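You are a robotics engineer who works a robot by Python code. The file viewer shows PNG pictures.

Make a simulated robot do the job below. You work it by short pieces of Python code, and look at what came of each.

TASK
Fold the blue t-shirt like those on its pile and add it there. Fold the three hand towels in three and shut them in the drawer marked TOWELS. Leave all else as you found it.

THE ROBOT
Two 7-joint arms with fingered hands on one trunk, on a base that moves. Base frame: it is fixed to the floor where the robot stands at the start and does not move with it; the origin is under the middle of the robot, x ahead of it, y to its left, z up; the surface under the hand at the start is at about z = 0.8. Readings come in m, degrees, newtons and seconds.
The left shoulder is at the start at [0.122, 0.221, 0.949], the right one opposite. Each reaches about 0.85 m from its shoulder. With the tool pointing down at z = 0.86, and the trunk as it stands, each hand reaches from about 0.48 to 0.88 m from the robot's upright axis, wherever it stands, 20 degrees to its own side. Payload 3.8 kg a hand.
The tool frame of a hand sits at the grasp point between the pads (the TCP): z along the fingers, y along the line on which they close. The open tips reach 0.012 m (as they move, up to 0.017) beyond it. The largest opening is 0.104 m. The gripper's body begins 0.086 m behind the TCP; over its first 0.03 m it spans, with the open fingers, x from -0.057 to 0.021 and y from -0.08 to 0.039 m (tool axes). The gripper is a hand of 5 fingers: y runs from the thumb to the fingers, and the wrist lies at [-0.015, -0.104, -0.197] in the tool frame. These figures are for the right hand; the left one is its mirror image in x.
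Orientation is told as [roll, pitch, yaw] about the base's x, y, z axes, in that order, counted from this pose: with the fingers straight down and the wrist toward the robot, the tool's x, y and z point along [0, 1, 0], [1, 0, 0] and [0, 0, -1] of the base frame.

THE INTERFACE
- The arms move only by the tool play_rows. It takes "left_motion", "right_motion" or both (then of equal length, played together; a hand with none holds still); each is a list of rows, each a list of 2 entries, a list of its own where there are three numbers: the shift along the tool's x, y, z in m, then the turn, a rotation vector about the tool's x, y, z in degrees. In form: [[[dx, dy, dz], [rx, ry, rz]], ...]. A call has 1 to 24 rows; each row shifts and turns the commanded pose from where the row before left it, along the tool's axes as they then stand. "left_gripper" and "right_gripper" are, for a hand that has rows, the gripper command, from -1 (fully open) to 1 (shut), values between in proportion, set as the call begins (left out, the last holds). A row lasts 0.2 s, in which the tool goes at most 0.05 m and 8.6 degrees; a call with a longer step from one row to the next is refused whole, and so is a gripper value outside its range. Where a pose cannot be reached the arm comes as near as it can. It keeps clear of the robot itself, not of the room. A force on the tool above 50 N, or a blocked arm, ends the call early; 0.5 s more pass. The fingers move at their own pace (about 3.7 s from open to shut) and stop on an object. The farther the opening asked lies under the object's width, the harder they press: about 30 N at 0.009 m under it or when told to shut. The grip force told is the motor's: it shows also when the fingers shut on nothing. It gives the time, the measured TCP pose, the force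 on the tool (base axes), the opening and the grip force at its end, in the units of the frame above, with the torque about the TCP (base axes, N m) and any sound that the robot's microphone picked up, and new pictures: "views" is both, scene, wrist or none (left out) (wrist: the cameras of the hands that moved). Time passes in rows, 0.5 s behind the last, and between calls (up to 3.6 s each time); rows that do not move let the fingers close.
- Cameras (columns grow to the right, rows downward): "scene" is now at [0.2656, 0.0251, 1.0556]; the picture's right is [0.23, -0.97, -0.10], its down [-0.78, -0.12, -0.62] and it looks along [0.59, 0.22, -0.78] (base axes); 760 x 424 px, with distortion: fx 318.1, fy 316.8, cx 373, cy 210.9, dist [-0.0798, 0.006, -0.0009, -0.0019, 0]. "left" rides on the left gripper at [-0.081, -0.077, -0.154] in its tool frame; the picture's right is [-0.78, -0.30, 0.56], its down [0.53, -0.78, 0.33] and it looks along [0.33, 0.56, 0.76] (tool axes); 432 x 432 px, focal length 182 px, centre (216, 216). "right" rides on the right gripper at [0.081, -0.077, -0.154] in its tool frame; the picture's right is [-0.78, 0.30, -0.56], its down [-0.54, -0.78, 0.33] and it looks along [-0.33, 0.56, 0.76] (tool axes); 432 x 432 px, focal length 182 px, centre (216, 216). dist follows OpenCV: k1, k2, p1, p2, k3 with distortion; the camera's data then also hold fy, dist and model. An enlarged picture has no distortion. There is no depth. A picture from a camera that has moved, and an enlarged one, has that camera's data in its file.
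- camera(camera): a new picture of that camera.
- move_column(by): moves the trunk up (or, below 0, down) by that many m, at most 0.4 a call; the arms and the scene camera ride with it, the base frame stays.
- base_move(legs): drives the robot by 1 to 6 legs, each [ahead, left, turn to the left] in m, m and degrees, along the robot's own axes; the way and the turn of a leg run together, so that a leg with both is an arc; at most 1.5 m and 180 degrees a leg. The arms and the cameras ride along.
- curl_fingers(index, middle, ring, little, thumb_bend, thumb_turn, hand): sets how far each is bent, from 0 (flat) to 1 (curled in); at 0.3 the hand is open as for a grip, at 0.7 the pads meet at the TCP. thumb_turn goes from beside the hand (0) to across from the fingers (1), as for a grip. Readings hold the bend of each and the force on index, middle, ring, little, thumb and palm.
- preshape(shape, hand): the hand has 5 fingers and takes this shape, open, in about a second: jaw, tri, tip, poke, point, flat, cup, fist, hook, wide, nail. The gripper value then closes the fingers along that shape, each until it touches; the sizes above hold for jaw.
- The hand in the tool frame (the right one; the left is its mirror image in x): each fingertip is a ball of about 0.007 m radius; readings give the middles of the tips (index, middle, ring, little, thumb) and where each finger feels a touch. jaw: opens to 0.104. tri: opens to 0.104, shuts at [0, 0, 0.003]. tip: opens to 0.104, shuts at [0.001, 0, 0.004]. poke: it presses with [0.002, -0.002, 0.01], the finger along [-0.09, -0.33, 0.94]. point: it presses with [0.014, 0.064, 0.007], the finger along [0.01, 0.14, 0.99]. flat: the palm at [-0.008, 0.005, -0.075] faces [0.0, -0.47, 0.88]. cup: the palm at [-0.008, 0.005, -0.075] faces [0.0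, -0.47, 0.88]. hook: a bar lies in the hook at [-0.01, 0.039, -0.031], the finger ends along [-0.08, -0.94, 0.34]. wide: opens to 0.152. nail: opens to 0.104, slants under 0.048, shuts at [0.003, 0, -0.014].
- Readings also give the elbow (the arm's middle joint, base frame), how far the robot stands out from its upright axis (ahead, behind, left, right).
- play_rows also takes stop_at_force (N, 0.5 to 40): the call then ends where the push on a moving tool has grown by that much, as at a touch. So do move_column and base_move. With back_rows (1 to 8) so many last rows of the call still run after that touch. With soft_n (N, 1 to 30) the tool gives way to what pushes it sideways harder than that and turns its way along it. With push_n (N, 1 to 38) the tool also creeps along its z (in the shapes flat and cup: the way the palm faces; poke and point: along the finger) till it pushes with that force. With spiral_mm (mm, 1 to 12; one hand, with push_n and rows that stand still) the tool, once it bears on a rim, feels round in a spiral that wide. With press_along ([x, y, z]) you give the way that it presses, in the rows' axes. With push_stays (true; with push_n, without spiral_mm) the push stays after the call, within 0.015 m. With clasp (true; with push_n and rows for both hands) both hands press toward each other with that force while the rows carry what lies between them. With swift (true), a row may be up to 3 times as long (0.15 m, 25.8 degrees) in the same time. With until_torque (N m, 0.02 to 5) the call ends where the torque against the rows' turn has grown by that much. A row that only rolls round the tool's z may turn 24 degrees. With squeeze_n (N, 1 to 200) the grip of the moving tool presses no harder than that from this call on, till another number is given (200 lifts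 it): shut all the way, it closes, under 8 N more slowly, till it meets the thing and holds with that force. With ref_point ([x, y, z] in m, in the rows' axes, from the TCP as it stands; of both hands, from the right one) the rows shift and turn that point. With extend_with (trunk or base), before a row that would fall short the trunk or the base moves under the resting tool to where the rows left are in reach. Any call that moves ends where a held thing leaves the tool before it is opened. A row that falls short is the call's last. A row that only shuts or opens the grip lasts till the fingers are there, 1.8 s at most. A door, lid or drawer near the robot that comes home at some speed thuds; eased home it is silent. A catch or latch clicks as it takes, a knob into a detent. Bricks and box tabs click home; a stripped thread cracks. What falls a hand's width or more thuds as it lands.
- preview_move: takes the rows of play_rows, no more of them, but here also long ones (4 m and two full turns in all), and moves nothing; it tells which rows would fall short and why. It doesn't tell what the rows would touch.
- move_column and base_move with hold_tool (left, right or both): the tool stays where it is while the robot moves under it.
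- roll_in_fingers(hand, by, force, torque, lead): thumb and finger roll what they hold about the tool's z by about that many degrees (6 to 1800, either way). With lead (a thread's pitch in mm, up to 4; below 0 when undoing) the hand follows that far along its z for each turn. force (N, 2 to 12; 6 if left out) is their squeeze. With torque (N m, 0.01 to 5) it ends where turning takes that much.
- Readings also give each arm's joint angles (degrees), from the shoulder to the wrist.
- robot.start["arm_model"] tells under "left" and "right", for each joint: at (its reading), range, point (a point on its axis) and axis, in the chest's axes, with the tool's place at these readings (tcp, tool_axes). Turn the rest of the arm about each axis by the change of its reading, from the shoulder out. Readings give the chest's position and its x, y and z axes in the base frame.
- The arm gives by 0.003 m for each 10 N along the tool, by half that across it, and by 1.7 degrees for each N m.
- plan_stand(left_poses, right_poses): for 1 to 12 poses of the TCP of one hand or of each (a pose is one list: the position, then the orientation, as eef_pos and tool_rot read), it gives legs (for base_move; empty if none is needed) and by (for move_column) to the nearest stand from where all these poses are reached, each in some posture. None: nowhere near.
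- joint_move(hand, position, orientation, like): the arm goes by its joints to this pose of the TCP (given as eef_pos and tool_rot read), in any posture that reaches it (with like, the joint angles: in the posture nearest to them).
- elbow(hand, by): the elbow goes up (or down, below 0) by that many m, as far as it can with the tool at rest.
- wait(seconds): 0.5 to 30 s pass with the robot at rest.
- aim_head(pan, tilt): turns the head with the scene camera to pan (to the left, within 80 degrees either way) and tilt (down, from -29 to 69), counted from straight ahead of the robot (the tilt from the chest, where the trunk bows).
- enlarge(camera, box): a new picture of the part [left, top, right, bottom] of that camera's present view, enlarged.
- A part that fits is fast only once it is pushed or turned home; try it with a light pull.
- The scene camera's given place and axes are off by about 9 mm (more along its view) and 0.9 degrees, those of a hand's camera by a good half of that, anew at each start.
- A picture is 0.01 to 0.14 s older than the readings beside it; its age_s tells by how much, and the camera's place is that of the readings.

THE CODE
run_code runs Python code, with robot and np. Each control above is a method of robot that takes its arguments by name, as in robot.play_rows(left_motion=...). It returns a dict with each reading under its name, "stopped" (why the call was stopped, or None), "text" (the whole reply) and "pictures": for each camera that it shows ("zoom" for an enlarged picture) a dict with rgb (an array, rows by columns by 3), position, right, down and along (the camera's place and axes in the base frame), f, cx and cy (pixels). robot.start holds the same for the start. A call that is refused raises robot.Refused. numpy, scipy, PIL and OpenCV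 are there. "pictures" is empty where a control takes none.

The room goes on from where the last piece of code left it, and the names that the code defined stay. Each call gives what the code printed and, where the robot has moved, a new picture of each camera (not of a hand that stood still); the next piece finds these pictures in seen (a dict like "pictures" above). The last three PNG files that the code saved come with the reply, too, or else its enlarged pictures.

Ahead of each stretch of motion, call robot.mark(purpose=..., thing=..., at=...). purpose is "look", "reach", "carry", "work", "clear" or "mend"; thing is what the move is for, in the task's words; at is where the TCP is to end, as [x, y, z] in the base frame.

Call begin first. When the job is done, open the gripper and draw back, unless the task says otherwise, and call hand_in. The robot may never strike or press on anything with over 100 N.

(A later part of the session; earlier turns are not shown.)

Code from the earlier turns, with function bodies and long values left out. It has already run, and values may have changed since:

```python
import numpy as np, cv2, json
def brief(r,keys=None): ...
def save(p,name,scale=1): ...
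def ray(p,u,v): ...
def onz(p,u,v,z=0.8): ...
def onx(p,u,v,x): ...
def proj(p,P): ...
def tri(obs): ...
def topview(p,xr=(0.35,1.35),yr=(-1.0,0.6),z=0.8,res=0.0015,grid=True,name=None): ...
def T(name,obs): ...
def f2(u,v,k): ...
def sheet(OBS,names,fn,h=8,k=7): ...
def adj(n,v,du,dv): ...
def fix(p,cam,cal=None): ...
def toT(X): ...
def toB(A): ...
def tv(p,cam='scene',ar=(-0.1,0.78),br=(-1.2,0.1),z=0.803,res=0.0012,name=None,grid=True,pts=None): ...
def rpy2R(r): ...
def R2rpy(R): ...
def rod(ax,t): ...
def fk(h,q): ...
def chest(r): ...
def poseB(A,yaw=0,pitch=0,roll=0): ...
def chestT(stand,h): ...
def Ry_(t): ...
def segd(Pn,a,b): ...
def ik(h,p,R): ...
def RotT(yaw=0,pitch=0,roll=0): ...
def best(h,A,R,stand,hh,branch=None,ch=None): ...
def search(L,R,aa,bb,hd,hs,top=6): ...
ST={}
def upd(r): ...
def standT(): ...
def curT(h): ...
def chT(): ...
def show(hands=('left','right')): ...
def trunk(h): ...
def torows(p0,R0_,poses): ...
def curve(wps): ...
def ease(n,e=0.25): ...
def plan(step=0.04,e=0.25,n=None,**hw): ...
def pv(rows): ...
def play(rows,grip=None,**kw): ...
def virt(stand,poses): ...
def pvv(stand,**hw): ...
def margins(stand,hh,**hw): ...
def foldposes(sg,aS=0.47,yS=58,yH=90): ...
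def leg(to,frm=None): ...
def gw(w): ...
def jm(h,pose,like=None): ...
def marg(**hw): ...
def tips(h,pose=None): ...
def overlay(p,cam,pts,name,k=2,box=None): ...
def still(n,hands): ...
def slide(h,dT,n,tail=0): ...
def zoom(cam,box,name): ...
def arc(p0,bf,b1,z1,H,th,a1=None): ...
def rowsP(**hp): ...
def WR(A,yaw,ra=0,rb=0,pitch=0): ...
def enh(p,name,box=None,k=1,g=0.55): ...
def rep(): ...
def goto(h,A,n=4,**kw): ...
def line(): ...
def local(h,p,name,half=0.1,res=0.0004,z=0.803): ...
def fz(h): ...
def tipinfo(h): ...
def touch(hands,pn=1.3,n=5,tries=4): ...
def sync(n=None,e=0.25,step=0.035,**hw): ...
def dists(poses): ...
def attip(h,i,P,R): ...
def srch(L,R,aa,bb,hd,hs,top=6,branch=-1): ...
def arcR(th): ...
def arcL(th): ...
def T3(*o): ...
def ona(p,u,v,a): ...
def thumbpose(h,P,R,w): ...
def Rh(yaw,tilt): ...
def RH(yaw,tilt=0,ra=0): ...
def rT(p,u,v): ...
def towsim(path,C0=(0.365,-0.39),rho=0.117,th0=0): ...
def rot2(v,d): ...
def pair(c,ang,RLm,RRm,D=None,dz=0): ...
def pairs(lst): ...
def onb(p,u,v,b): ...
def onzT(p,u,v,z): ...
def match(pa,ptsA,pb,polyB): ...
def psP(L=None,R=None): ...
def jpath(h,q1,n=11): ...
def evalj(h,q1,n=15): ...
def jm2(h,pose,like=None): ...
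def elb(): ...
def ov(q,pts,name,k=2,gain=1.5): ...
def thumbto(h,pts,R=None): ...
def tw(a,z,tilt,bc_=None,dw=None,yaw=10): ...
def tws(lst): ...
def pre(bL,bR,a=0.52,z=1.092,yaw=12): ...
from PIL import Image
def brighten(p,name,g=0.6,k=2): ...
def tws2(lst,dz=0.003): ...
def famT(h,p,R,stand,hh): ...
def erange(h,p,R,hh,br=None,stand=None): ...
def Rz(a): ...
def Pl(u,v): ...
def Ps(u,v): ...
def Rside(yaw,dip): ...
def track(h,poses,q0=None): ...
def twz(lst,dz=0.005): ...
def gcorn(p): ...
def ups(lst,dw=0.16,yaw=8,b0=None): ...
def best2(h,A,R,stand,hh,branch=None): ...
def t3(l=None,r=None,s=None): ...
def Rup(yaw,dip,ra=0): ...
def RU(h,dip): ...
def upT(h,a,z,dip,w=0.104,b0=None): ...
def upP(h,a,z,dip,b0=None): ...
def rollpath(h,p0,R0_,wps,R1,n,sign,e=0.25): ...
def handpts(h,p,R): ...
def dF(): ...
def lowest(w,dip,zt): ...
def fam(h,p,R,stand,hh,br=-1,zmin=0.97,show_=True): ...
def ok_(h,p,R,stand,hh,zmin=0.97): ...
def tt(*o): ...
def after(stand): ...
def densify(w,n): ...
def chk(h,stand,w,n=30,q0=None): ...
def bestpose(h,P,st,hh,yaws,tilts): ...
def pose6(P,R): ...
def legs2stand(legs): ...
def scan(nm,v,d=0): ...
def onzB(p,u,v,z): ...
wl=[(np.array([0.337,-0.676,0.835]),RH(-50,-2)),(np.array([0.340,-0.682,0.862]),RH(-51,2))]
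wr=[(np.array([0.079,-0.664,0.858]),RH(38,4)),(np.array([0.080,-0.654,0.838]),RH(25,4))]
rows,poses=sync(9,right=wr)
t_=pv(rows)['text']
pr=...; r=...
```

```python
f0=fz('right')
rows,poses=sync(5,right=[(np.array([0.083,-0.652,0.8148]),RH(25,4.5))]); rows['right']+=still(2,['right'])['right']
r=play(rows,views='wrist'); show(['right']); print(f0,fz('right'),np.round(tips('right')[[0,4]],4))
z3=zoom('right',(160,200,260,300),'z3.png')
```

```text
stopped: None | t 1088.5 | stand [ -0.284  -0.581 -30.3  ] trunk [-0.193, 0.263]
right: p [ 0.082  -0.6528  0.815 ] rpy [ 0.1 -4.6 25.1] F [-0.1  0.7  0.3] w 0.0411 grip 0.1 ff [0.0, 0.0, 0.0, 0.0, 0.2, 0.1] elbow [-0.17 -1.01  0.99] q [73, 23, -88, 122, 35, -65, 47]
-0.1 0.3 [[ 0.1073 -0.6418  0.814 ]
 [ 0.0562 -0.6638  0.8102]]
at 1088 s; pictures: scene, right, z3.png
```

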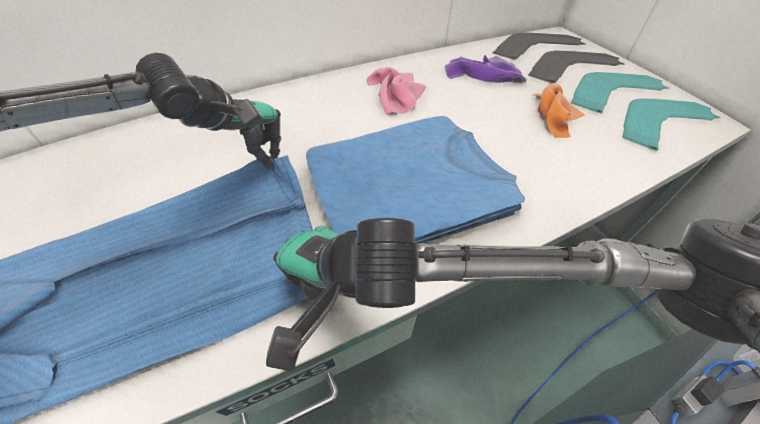

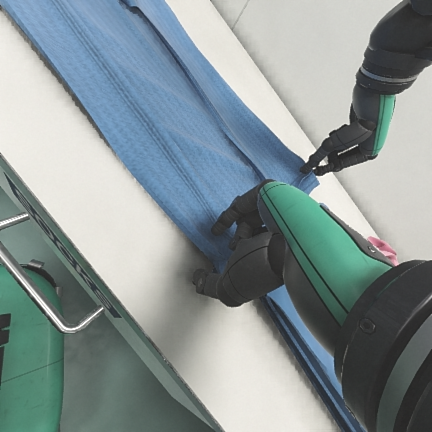

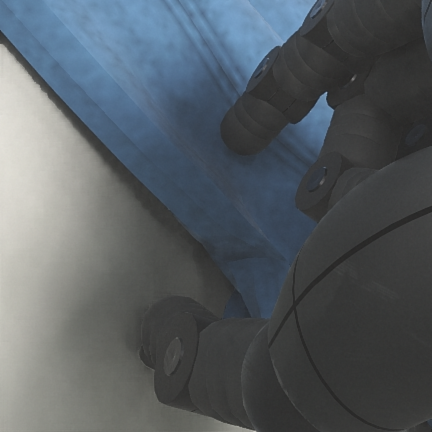

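```python
touch(['right'],pn=1.3)
print(np.round(tips('right')[[0,4]],4), ST['right_finger forces'])
r=play(still(13,['right']),grip={'right':1},squeeze_n=25,views='wrist'); show(['right'])
z3=zoom('right',(160,200,260,300),'z3.png')
```

```text
touch [('right', 0.8154, 0.9)]
[[ 0.1076 -0.6418  0.8144]
 [ 0.0565 -0.6638  0.8106]] [0.1, 0.0, 0.0, 0.1, 0.9, 0.1]
stopped: None | t 1094.3 | stand [ -0.284  -0.581 -30.3  ] trunk [-0.193, 0.263]
right: p [ 0.0823 -0.6525  0.8157] rpy [ 0.1 -4.7 25.1] F [0.3 0.9 1.4] w 0.0 grip 25.1 ff [0.0, 0.0, 0.1, 0.0, 0.1, 0.0] elbow [-0.17 -1.01  0.99] q [73, 23, -88, 122, 35, -65, 47]
at 1094 s; pictures: scene, right, z3.png
```

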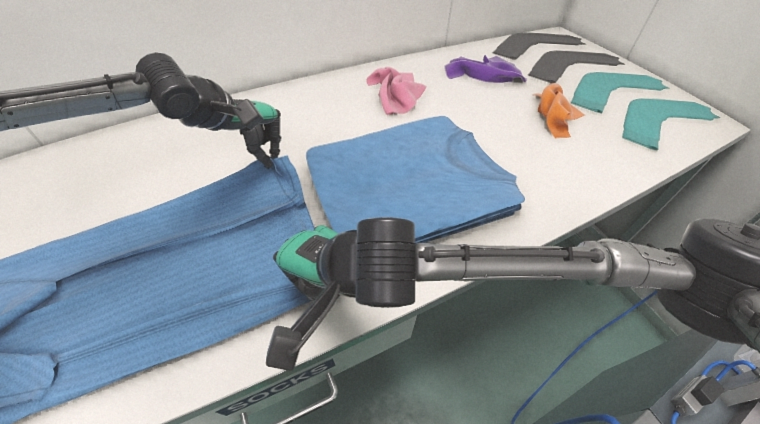

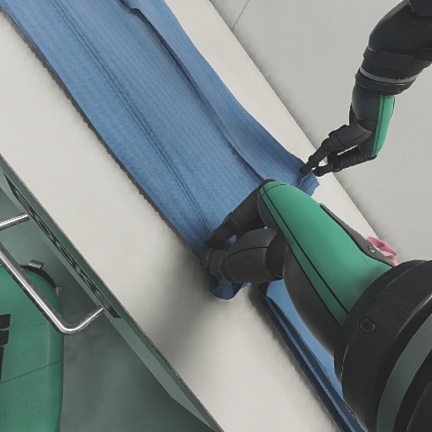

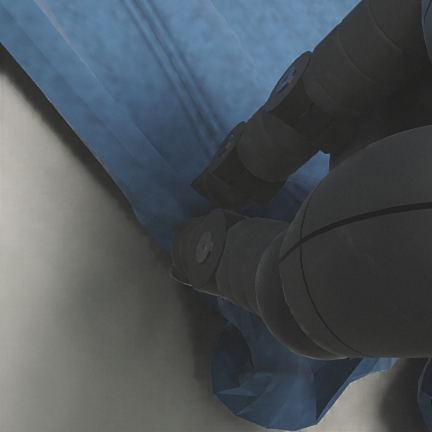

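```python
robot.mark(purpose='carry',thing='blue t-shirt',at=[float(v) for v in toB([0.345,-1.04,0.855])])
wr=[(np.array([0.082,-0.653,0.838]),RH(25,4.5)),(np.array([0.083,-0.660,0.868]),RH(26,4.5))]
wl=[(np.array([0.342,-0.684,0.863]),RH(-51,3)),(np.array([0.344,-0.688,0.870]),RH(-52,4))]
rows,poses=sync(5,left=wl,right=wr)
r=play(rows,views='both'); show()
z3=zoom('right',(140,150,340,350),'z3.png'); z2=zoom('left',(180,170,430,420),'z2.png'); save(r['pictures']['scene'],'s.png',2)
```

```text
stopped: None | t 1095.8 | stand [ -0.284  -0.581 -30.3  ] trunk [-0.193, 0.263]
left: p [ 0.3447 -0.6877  0.8699] rpy [  0.3  -3.9 -52. ] F [-0.  -0.1  0.2] w 0.0 grip 25.2 ff [0.1, 0.0, 0.0, 0.1, 0.0, 0.1] elbow [ 0.14 -0.3   1.14] q [115, 60, -116, 102, 75, -37, 29]
right: p [ 0.0828 -0.6598  0.8674] rpy [-0.1 -4.4 25.6] F [ 0.1  1.  -0.4] w 0.0 grip 25.4 ff [0.1, 0.1, 0.1, 0.0, 0.0, 0.0] elbow [-0.17 -1.02  1.01] q [78, 24, -82, 125, 43, -70, 45]
at 1096 s; pictures: scene, right, left, z3.png, z2.png, s.png
```

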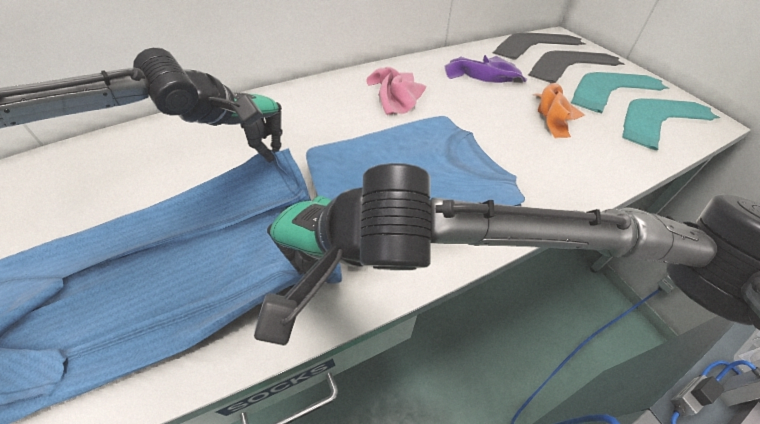

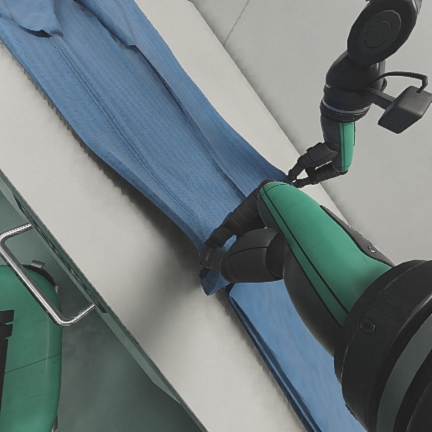

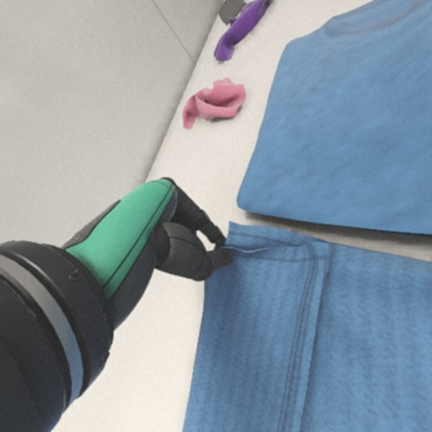

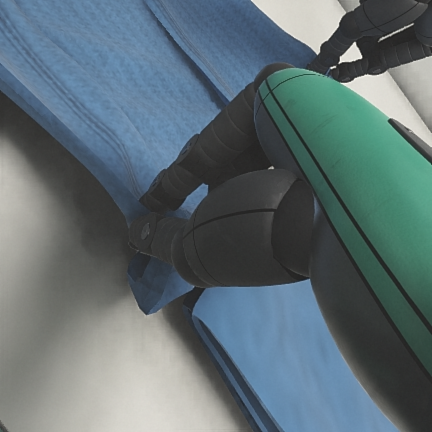

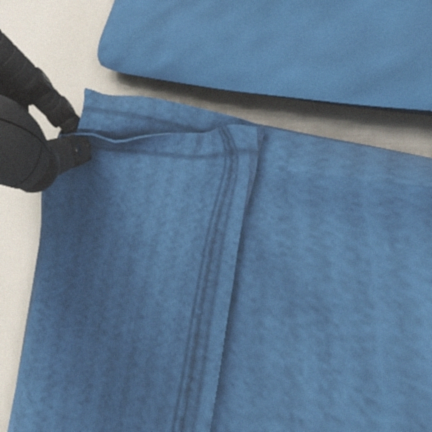

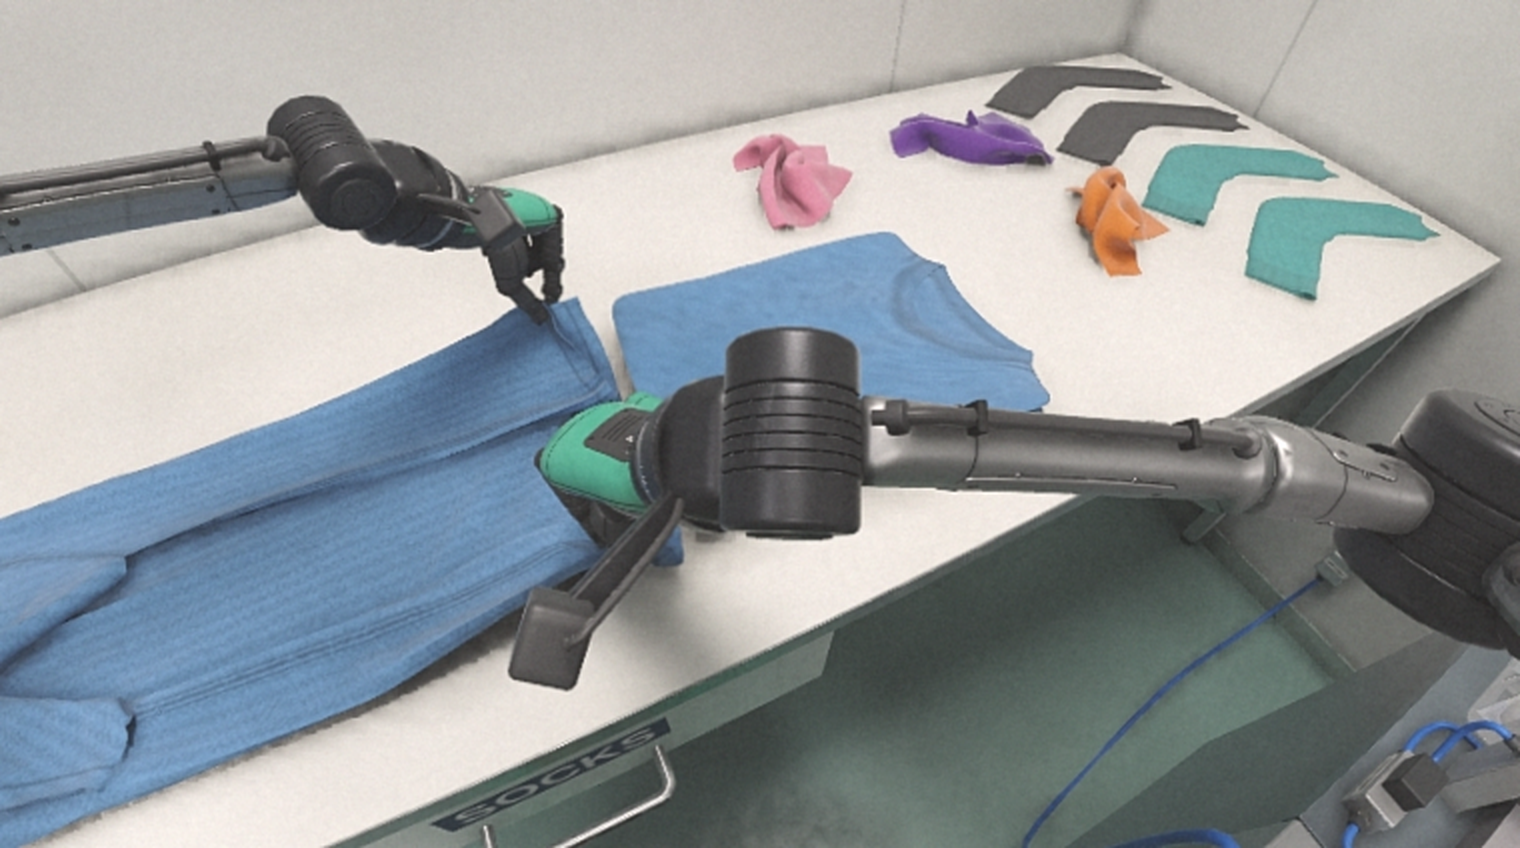

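```python
r=upd(robot.elbow(hand='right',by=0.09)); show(['right'])
wl=[(np.array([0.352,-0.715,0.900]),RH(-53,8)),(np.array([0.378,-0.83,0.905]),RH(-56,15)),(np.array([0.368,-0.95,0.90]),RH(-58,22)),(np.array([0.350,-1.01,0.885]),RH(-60,25))]
wr=[(np.array([0.088,-0.686,0.900]),RH(26,4.5,-3)),(np.array([0.114,-0.80,0.905]),RH(26,4.5,-6)),(np.array([0.104,-0.92,0.90]),RH(25,4.5,-9)),(np.array([0.086,-0.98,0.885]),RH(24,4.5,-10))]
rows,poses=sync(left=wl,right=wr,step=0.02)
for h in poses: print(h,track(h,poses[h]))
print(len(rows['left']),pv(rows)['text'][:200])
```

```text
stopped: None | t 1097.0 | stand [ -0.284  -0.581 -30.3  ] trunk [-0.193, 0.263]
right: p [ 0.0833 -0.6603  0.8666] rpy [-0.1 -4.2 25.7] F [ 0.3  1.2 -0.7] w 0.0 grip 25.1 ff [0.0, 0.0, 0.0, 0.0, 0.0, 0.0] elbow [-0.15 -1.02  1.1 ] q [98, 24, -98, 125, 48, -58, 58]
left {'margin': 28, 'q': [118, 59, -119, 101, 76, -36, 29], 'elbow_low': 1.088, 'dmax': 0.587}
right {'margin': 18, 'q': [102, 26, -95, 126, 56, -59, 53], 'elbow_low': 1.105, 'dmax': 0.385}
18 every row is in reach
left fingertips at the last pose, as now bent (base frame): [[0.916, -0.736, 0.885], [0.903, -0.706, 0.94], [0.913, -0.691, 0.945], [0.921, -0.681, 0.948], [0.908, -0.724, 0.88]]
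at 1097 s; pictures: scene
```

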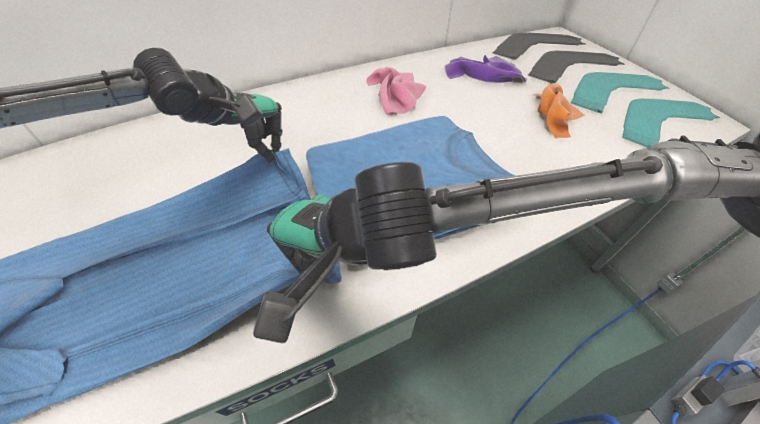

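```python
rows,poses=sync(left=wl[:2],right=wr[:2],step=0.018)
r=play(rows,views='both'); show(); save(r['pictures']['scene'],'s.png',2)
```

```text
stopped: None | t 1099.9 | stand [ -0.284  -0.581 -30.3  ] trunk [-0.193, 0.263]
left: p [ 0.3776 -0.8304  0.906 ] rpy [ -0.1 -15.  -56. ] F [ 0.7 -0.   0. ] w 0.0 grip 24.7 ff [0.0, 0.0, 0.0, 0.0, 0.0, 0.0] elbow [ 0.17 -0.4   1.14] q [110, 40, -111, 82, 75, -28, 31]
right: p [ 0.1144 -0.7995  0.9059] rpy [-5.3 -2.  26.5] F [ 0.2  1.2 -0.5] w 0.0 grip 25.2 ff [0.0, 0.0, 0.1, 0.1, 0.0, 0.0] elbow [-0.22 -1.07  1.13] q [105, 41, -97, 121, 68, -52, 30]
at 1100 s; pictures: scene, right, left, s.png
```

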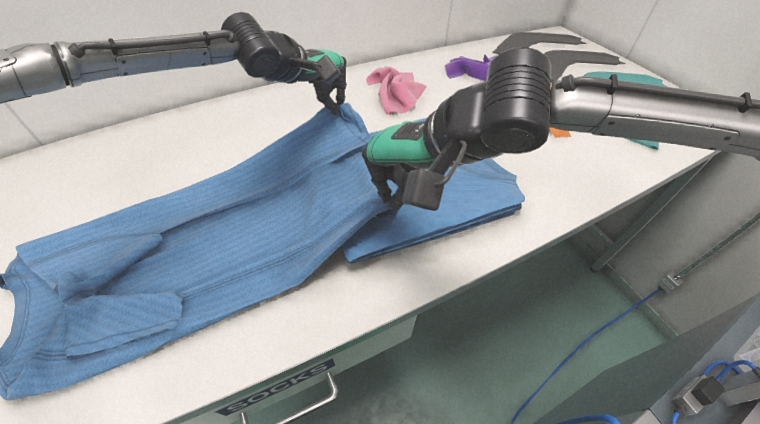

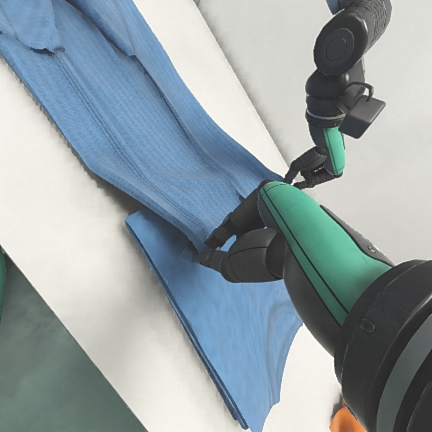

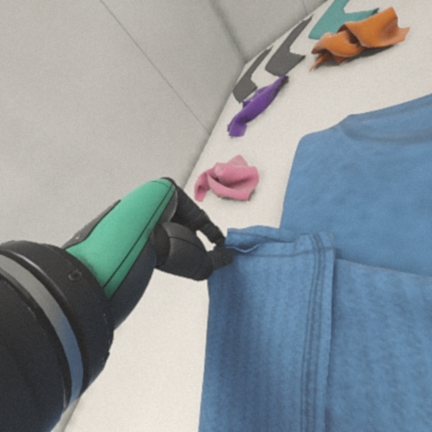

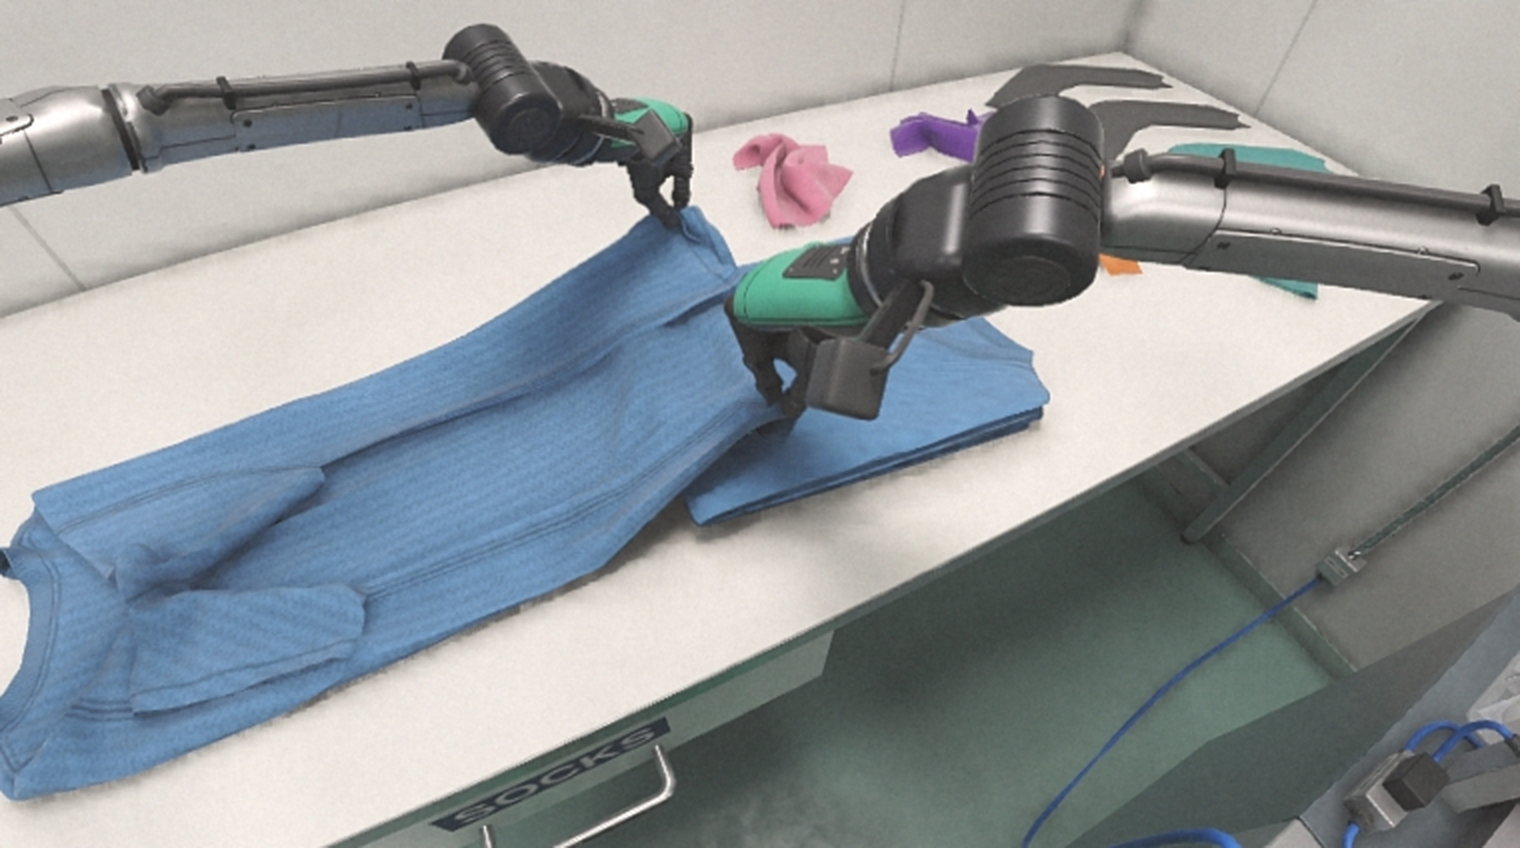

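```python
wl=[(np.array([0.374,-0.94,0.90]),RH(-58,21)),(np.array([0.354,-1.008,0.885]),RH(-60,25))]
wr=[(np.array([0.103,-0.91,0.90]),RH(25,4.5,-9)),(np.array([0.083,-0.978,0.885]),RH(24,4.5,-10))]
rows,poses=sync(left=wl,right=wr,step=0.018)
r=play(rows,views='both'); show(); p=r['pictures']['scene']; pl=r['pictures']['left']; pr=r['pictures']['right']
save(p,'s.png',2); tv(p,name='tv.png',br=(-1.15,-0.25),ar=(0.0,0.45),res=0.0008,z=0.835)
save(pl,'l.png',2)
```

```text
stopped: None | t 1103.2 | stand [ -0.284  -0.581 -30.3  ] trunk [-0.193, 0.263]
left: p [ 0.3535 -1.0084  0.8865] rpy [ -0.2 -25.4 -59.8] F [ 0.9 -0.2  0. ] w 0.0 grip 24.5 ff [0.0, 0.1, 0.0, 0.0, 0.1, 0.0] elbow [ 0.14 -0.56  1.09] q [99, 9, -106, 50, 66, -17, 37]
right: p [ 0.0829 -0.9785  0.8847] rpy [-9.3 -0.4 24.2] F [ 0.7  1.4 -0.4] w 0.0 grip 25.2 ff [0.0, 0.0, 0.0, 0.0, 0.0, 0.0] elbow [-0.33 -1.1   1.12] q [105, 64, -100, 116, 81, -46, -2]
at 1104 s; pictures: scene, right, left, s.png, tv.png, l.png
```

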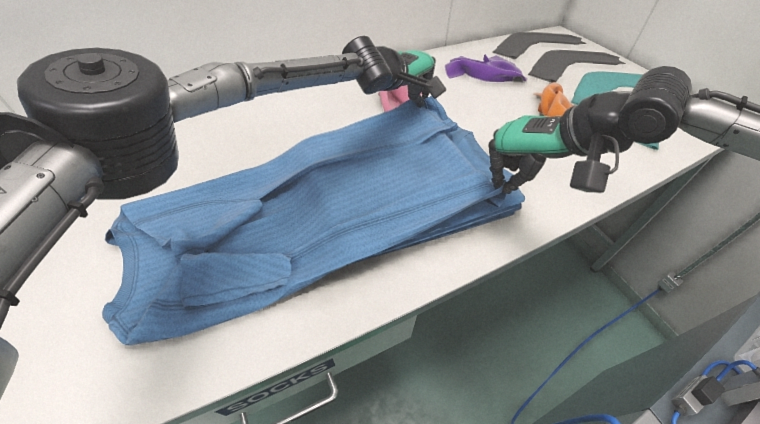

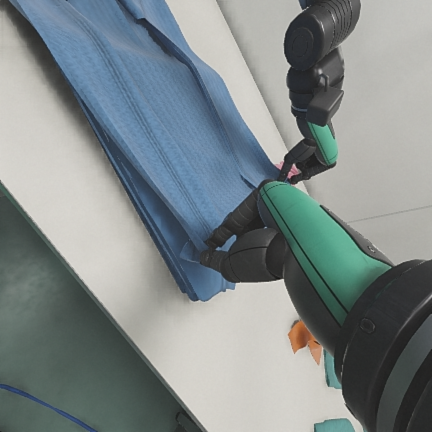

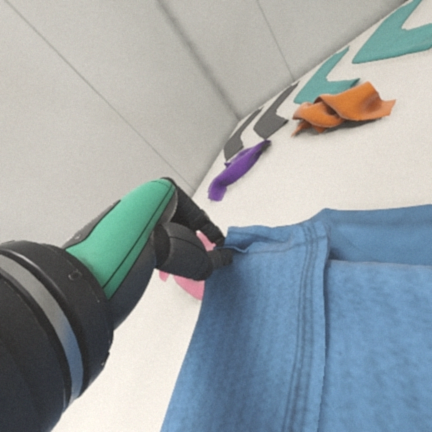

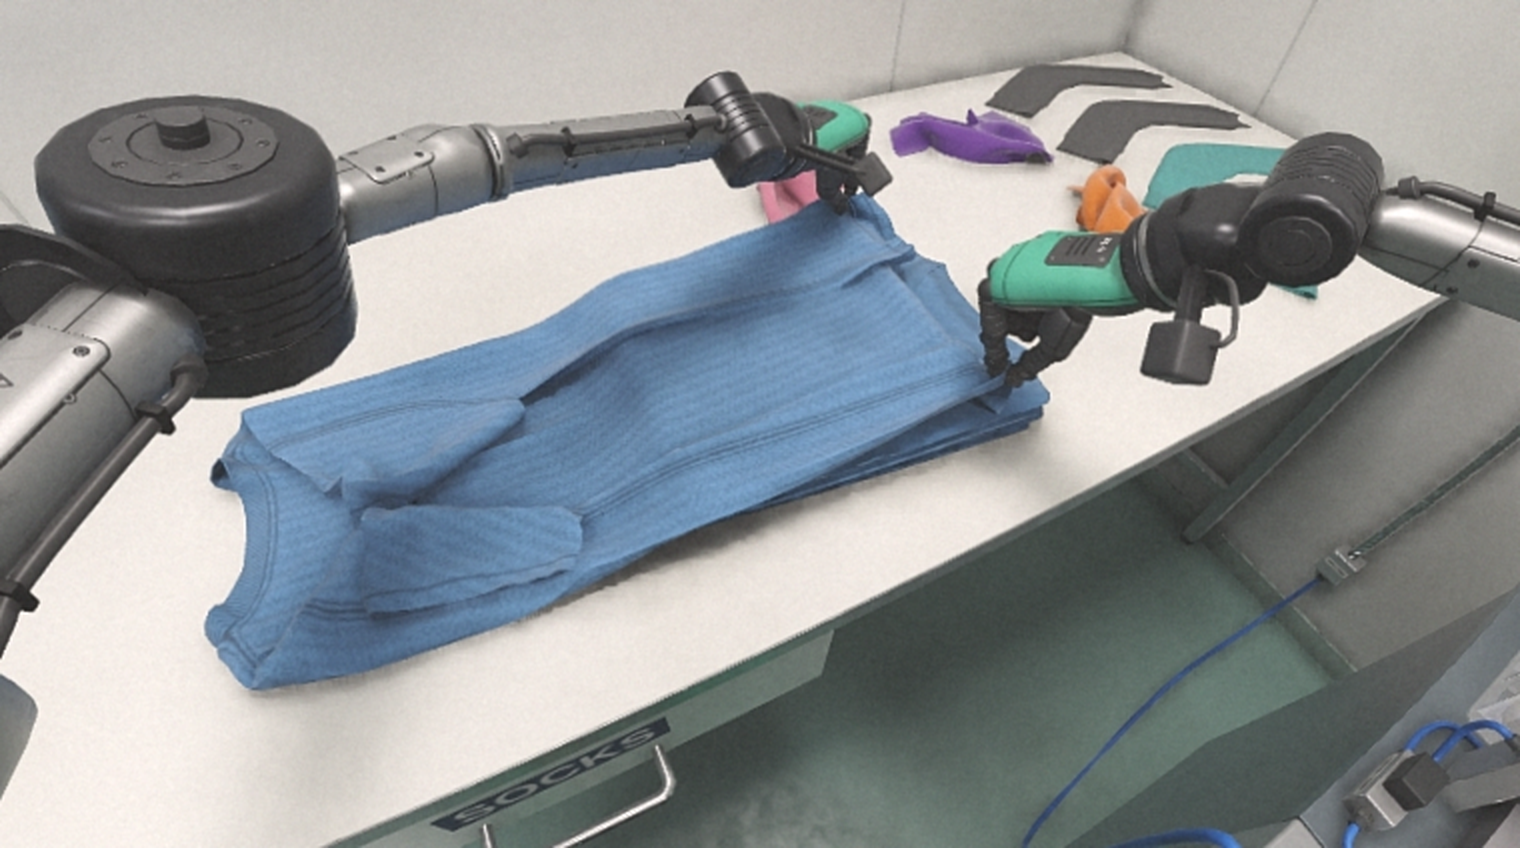

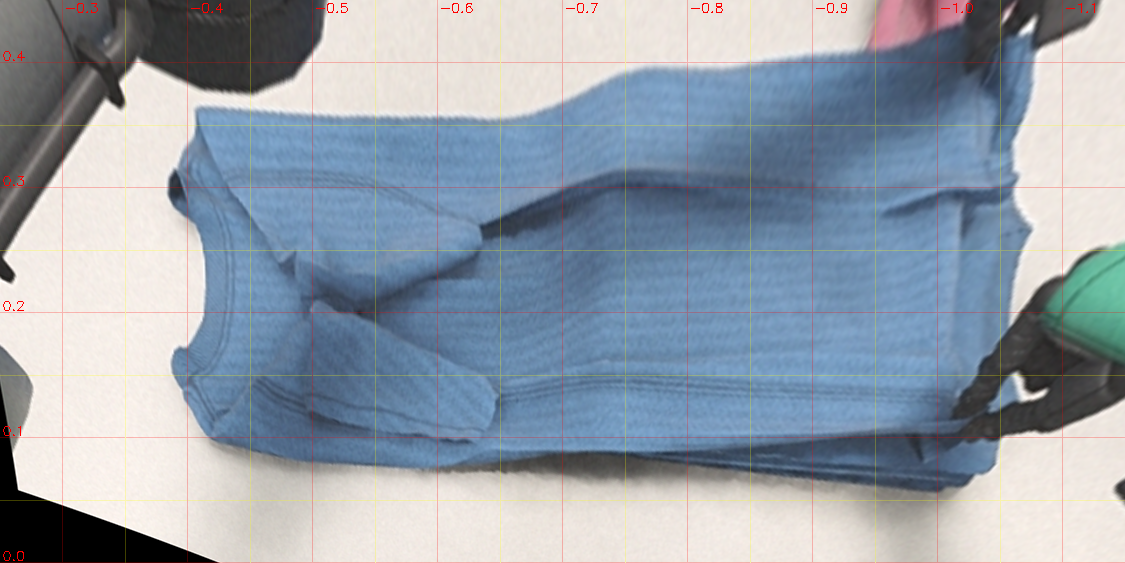

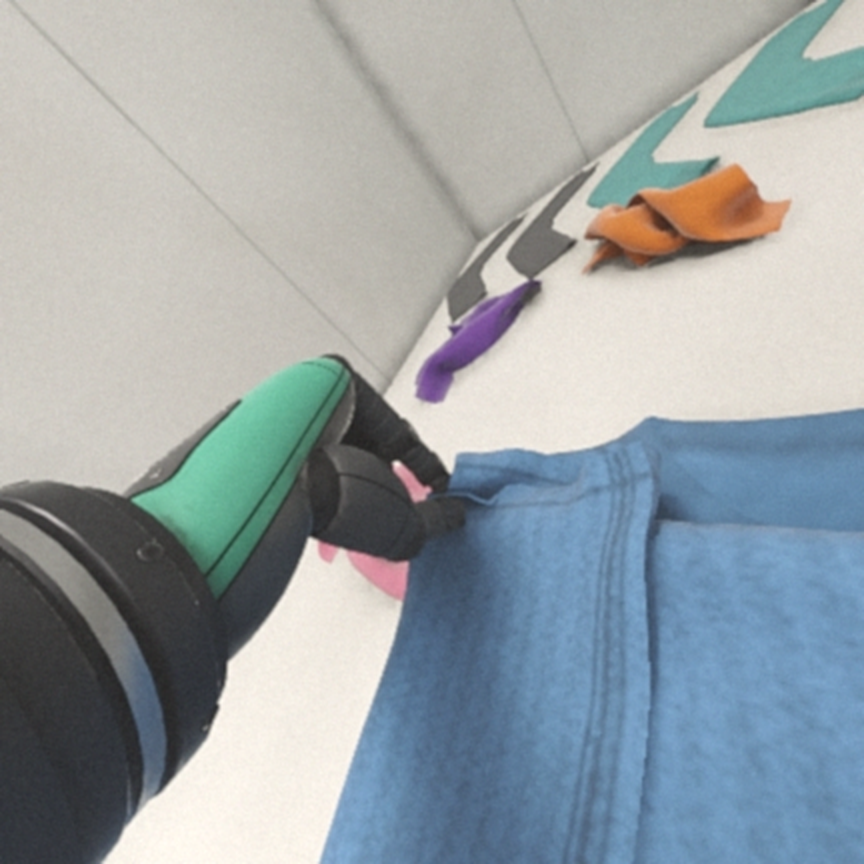

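```python
z1=zoom('scene',(400,90,560,230),'z1.png'); z2=zoom('left',(220,170,432,382),'z2.png'); z3=zoom('right',(150,190,280,320),'z3.png')
```

```text
at 1104 s; pictures: z1.png, z2.png, z3.png
```

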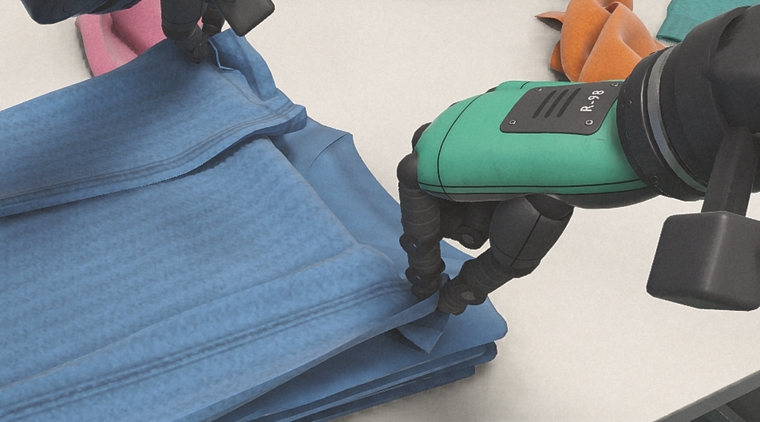

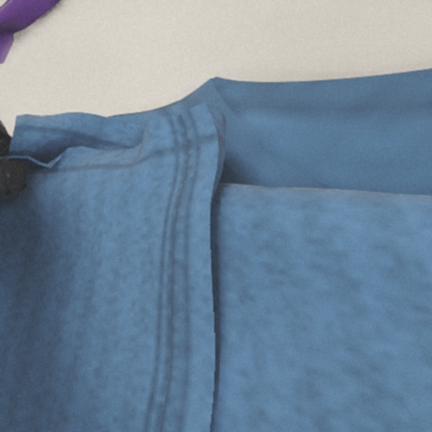

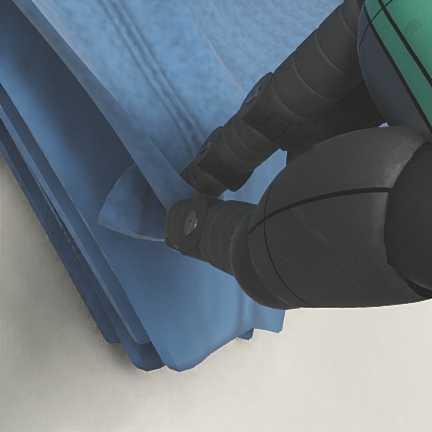

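```python
robot.mark(purpose='mend',thing='blue t-shirt',at=[float(v) for v in toB([0.354,-1.03,0.925])])
wl=[(np.array([0.354,-1.028,0.928]),RH(-60,28))]
wr=[(np.array([0.078,-1.008,0.928]),RH(24,4.5,-14))]
rows,poses=sync(6,left=wl,right=wr)
for h in poses: print(h,track(h,poses[h]))
t_=pv(rows)['text']; print(t_[:100])
if t_.startswith('every row'):
    r=play(rows,views='both'); show()
    z1=zoom('scene',(400,70,560,230),'z1.png'); z2=zoom('left',(220,170,432,382),'z2.png'); z3=zoom('right',(150,190,280,320),'z3.png')
```

```text
left {'margin': 30, 'q': [102, 7, -106, 47, 70, -17, 34], 'elbow_low': 1.097, 'dmax': 0.592}
right {'margin': 28, 'q': [109, 64, -104, 116, 82, -45, -2], 'elbow_low': 1.127, 'dmax': 0.385}
every row is in reach
left fingertips at the last pose, as now bent (base frame): [[0.924, -0.753, 0
stopped: None | t 1105.1 | stand [ -0.284  -0.581 -30.3  ] trunk [-0.193, 0.263]
left: p [ 0.354  -1.0277  0.9278] rpy [  0.3 -27.7 -60.3] F [ 0.9 -0.1 -0.3] w 0.0 grip 25.3 ff [0.0, 0.0, 0.0, 0.0, 0.0, 0.1] elbow [ 0.13 -0.57  1.11] q [102, 7, -106, 47, 71, -17, 34]
right: p [ 0.0782 -1.0079  0.9277] rpy [-12.6   1.2  24.3] F [ 0.9  1.4 -0.5] w 0.0 grip 25.1 ff [0.1, 0.0, 0.1, 0.0, 0.1, 0.0] elbow [-0.35 -1.1   1.13] q [108, 66, -97, 115, 85, -52, -7]
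at 1106 s; pictures: scene, right, left, z1.png, z2.png, z3.png
```

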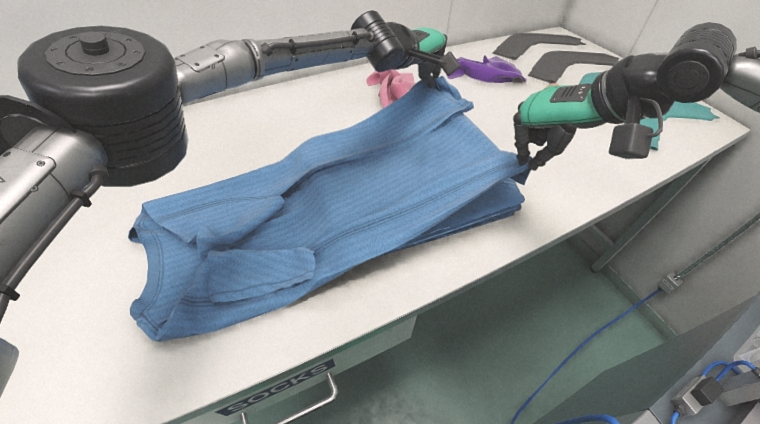

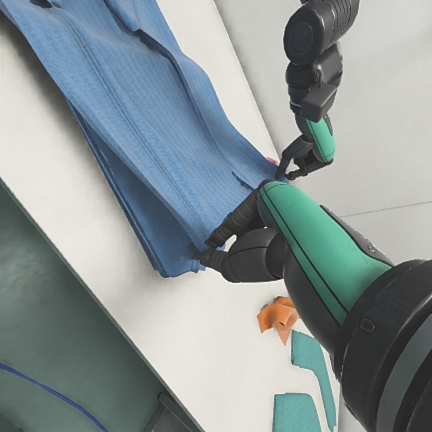

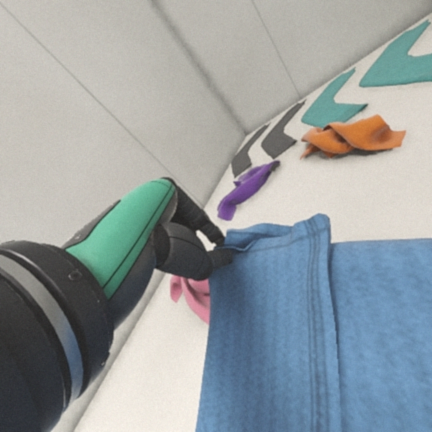

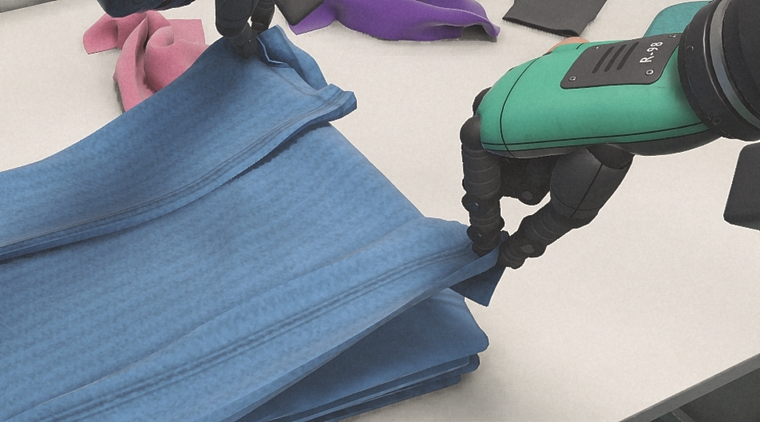

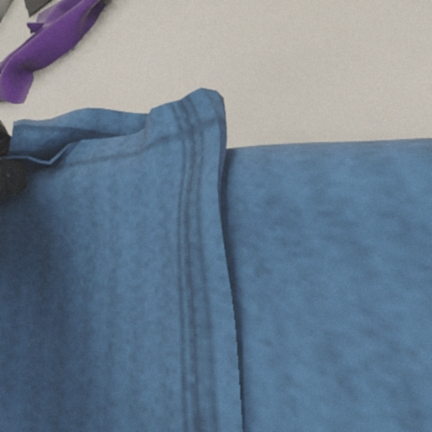

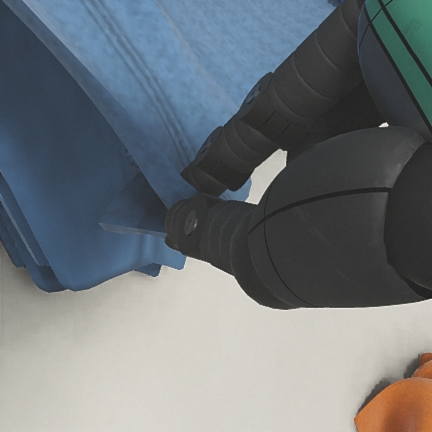

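```python
Z1=fix(z1,'scene'); Z2=fix(z2,'left'); Z3=fix(z3,'right')
print('near corner tip',T3((Z1,488,306),(Z3,98,225)))
print('far flap corner',T3((Z1,356,100),(Z2,218,93)))
print('far corner',T3((Z1,279,27),(Z2,14,122)))
print('bend at flap',T3((Z1,331,122),(Z2,227,149)))
print(np.round(tips('right')[[0,4]],3),np.round(tips('left')[[0,4]],3))
p=r['pictures']['scene']; tv(p,name='tv.png',br=(-1.15,-0.25),ar=(0.0,0.45),res=0.0008,z=0.81)
```

```text
near corner tip (array([ 0.0626, -1.0056,  0.8927]), [0.0026, 0.0026])
far flap corner (array([ 0.2598, -1.0521,  0.9101]), [0.0001, 0.0001])
far corner (array([ 0.3623, -1.0511,  0.919 ]), [0.0004, 0.0004])
bend at flap (array([ 0.2615, -1.0355,  0.8957]), [0.0005, 0.0005])
[[ 0.083 -1.005  0.923]
 [ 0.072 -1.011  0.924]] [[ 0.354 -1.033  0.926]
 [ 0.349 -1.019  0.92 ]]
at 1106 s; pictures: tv.png
```

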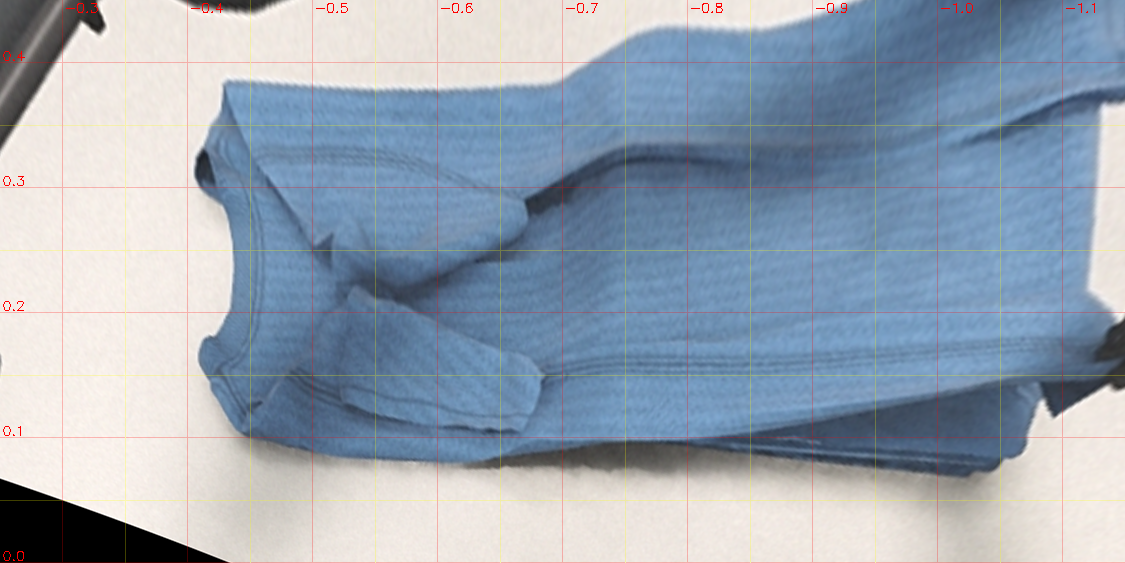

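```python
wl=[(np.array([0.353,-1.030,0.900]),RH(-60,28)),(np.array([0.352,-1.018,0.876]),RH(-60,26)),(np.array([0.351,-1.000,0.860]),RH(-60,24))]
wr=[(np.array([0.078,-1.014,0.895]),RH(24,4.5,-22)),(np.array([0.078,-1.003,0.868]),RH(24,4.5,-28)),(np.array([0.078,-0.980,0.853]),RH(24,4.5,-28))]
rows,poses=sync(10,left=wl,right=wr)
for h in poses: print(h,track(h,poses[h]))
print(np.round(handpts('right',*wr[-1]),3)); print(np.round(handpts('left',*wl[-1]),3))
t_=pv(rows)['text']; print(t_[:100])
if t_.startswith('every row'):
    r=play(rows,views='both'); show()
    z1=zoom('scene',(390,90,550,240),'z1.png'); z2=zoom('left',(220,170,432,382),'z2.png'); z3=zoom('right',(140,190,280,330),'z3.png')
```

```text
left {'margin': 28, 'q': [98, 5, -107, 44, 68, -15, 35], 'elbow_low': 1.085, 'dmax': 0.597}
right {'margin': 22, 'q': [94, 60, -94, 122, 52, -58, 10], 'elbow_low': 1.09, 'dmax': 0.385}
[[-0.036 -0.877  0.965]
 [ 0.023 -1.004  0.86 ]
 [ 0.136 -0.949  0.842]
 [ 0.152 -0.988  0.885]
 [ 0.094 -0.982  0.967]
 [ 0.09  -0.908  0.93 ]
 [ 0.003 -0.966  0.952]
 [-0.025 -0.947  1.048]]
[[ 0.214 -0.925  0.969]
 [ 0.324 -0.953  0.836]
 [ 0.376 -1.055  0.887]
 [ 0.418 -1.015  0.903]
 [ 0.38  -0.936  0.951]
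 [ 0.327 -0.999  0.964]
 [ 0.296 -0.905  0.921]
 [ 0.276 -0.841  0.998]]
every row is in reach
left fingertips at the last pose, as now bent (base frame): [[0.916, -0.726, 0
stopped: None | t 1108.4 | stand [ -0.284  -0.581 -30.3  ] trunk [-0.193, 0.263]
left: p [ 0.3505 -1.0016  0.8617] rpy [ -0.3 -24.4 -60. ] F [ 1.8 -2.4  4.4] w 0.0 grip 24.9 ff [0.1, 0.1, 0.0, 0.1, 0.1, 0.0] elbow [ 0.14 -0.55  1.08] q [96, 10, -106, 50, 64, -16, 37]
right: p [ 0.078  -0.9802  0.8535] rpy [-25.6   7.   23.5] F [0.8 0.3 0.5] w 0.0 grip 25.1 ff [0.0, 0.1, 0.0, 0.0, 0.0, 0.0] elbow [-0.31 -1.1   1.11] q [102, 59, -104, 122, 53, -54, 13]
at 1108 s; pictures: scene, right, left, z1.png, z2.png, z3.png
```

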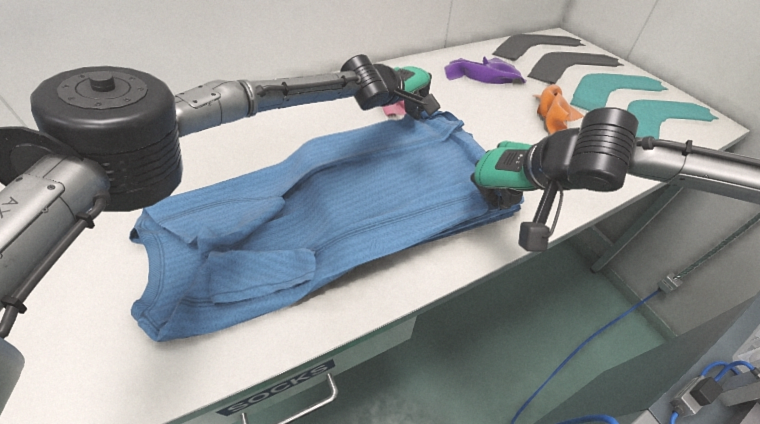

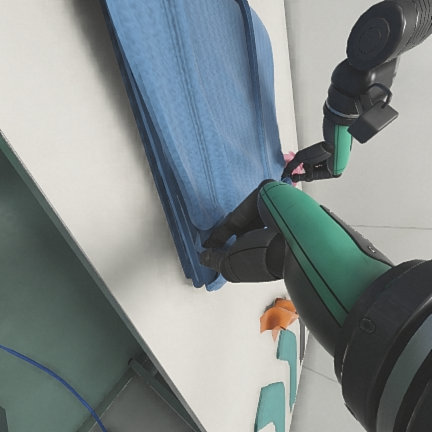

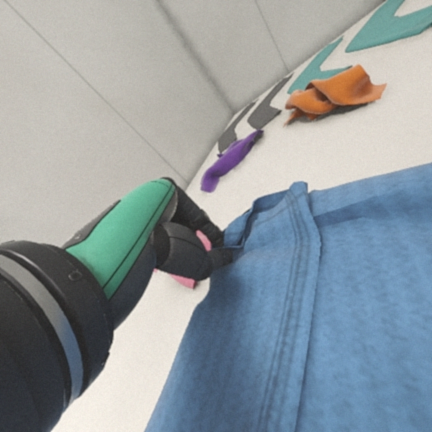

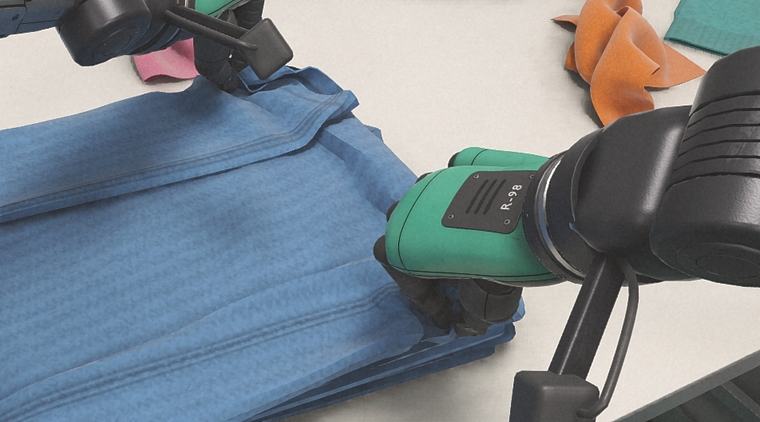

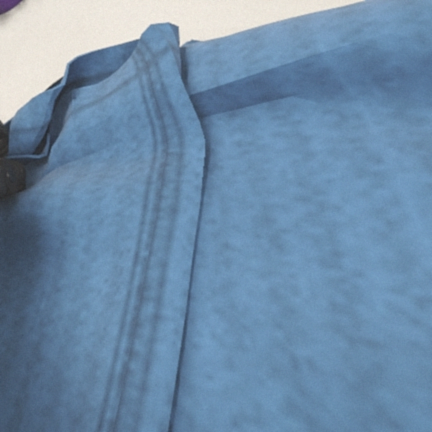

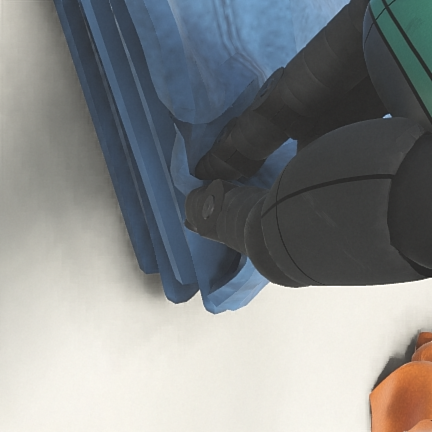

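```python
z1=zoom('scene',(425,100,505,190),'z1.png'); z2=zoom('left',(270,150,432,290),'z2.png'); z3=zoom('right',(175,215,255,295),'z3.png')
for nm,q in (('z1',z1),('z2',z2),('z3',z3)):
    a_=q['rgb'].astype(float); m=np.percentile(a_,[1,97]); Image.fromarray(np.clip((a_-m[0])/(m[1]-m[0])*255,0,255).astype(np.uint8)).resize((int(a_.shape[1]*1.6),int(a_.shape[0]*1.6)),Image.LANCZOS).save(nm+'.png')
```

```text
at 1108 s; pictures: z1.png, z2.png, z3.png
```

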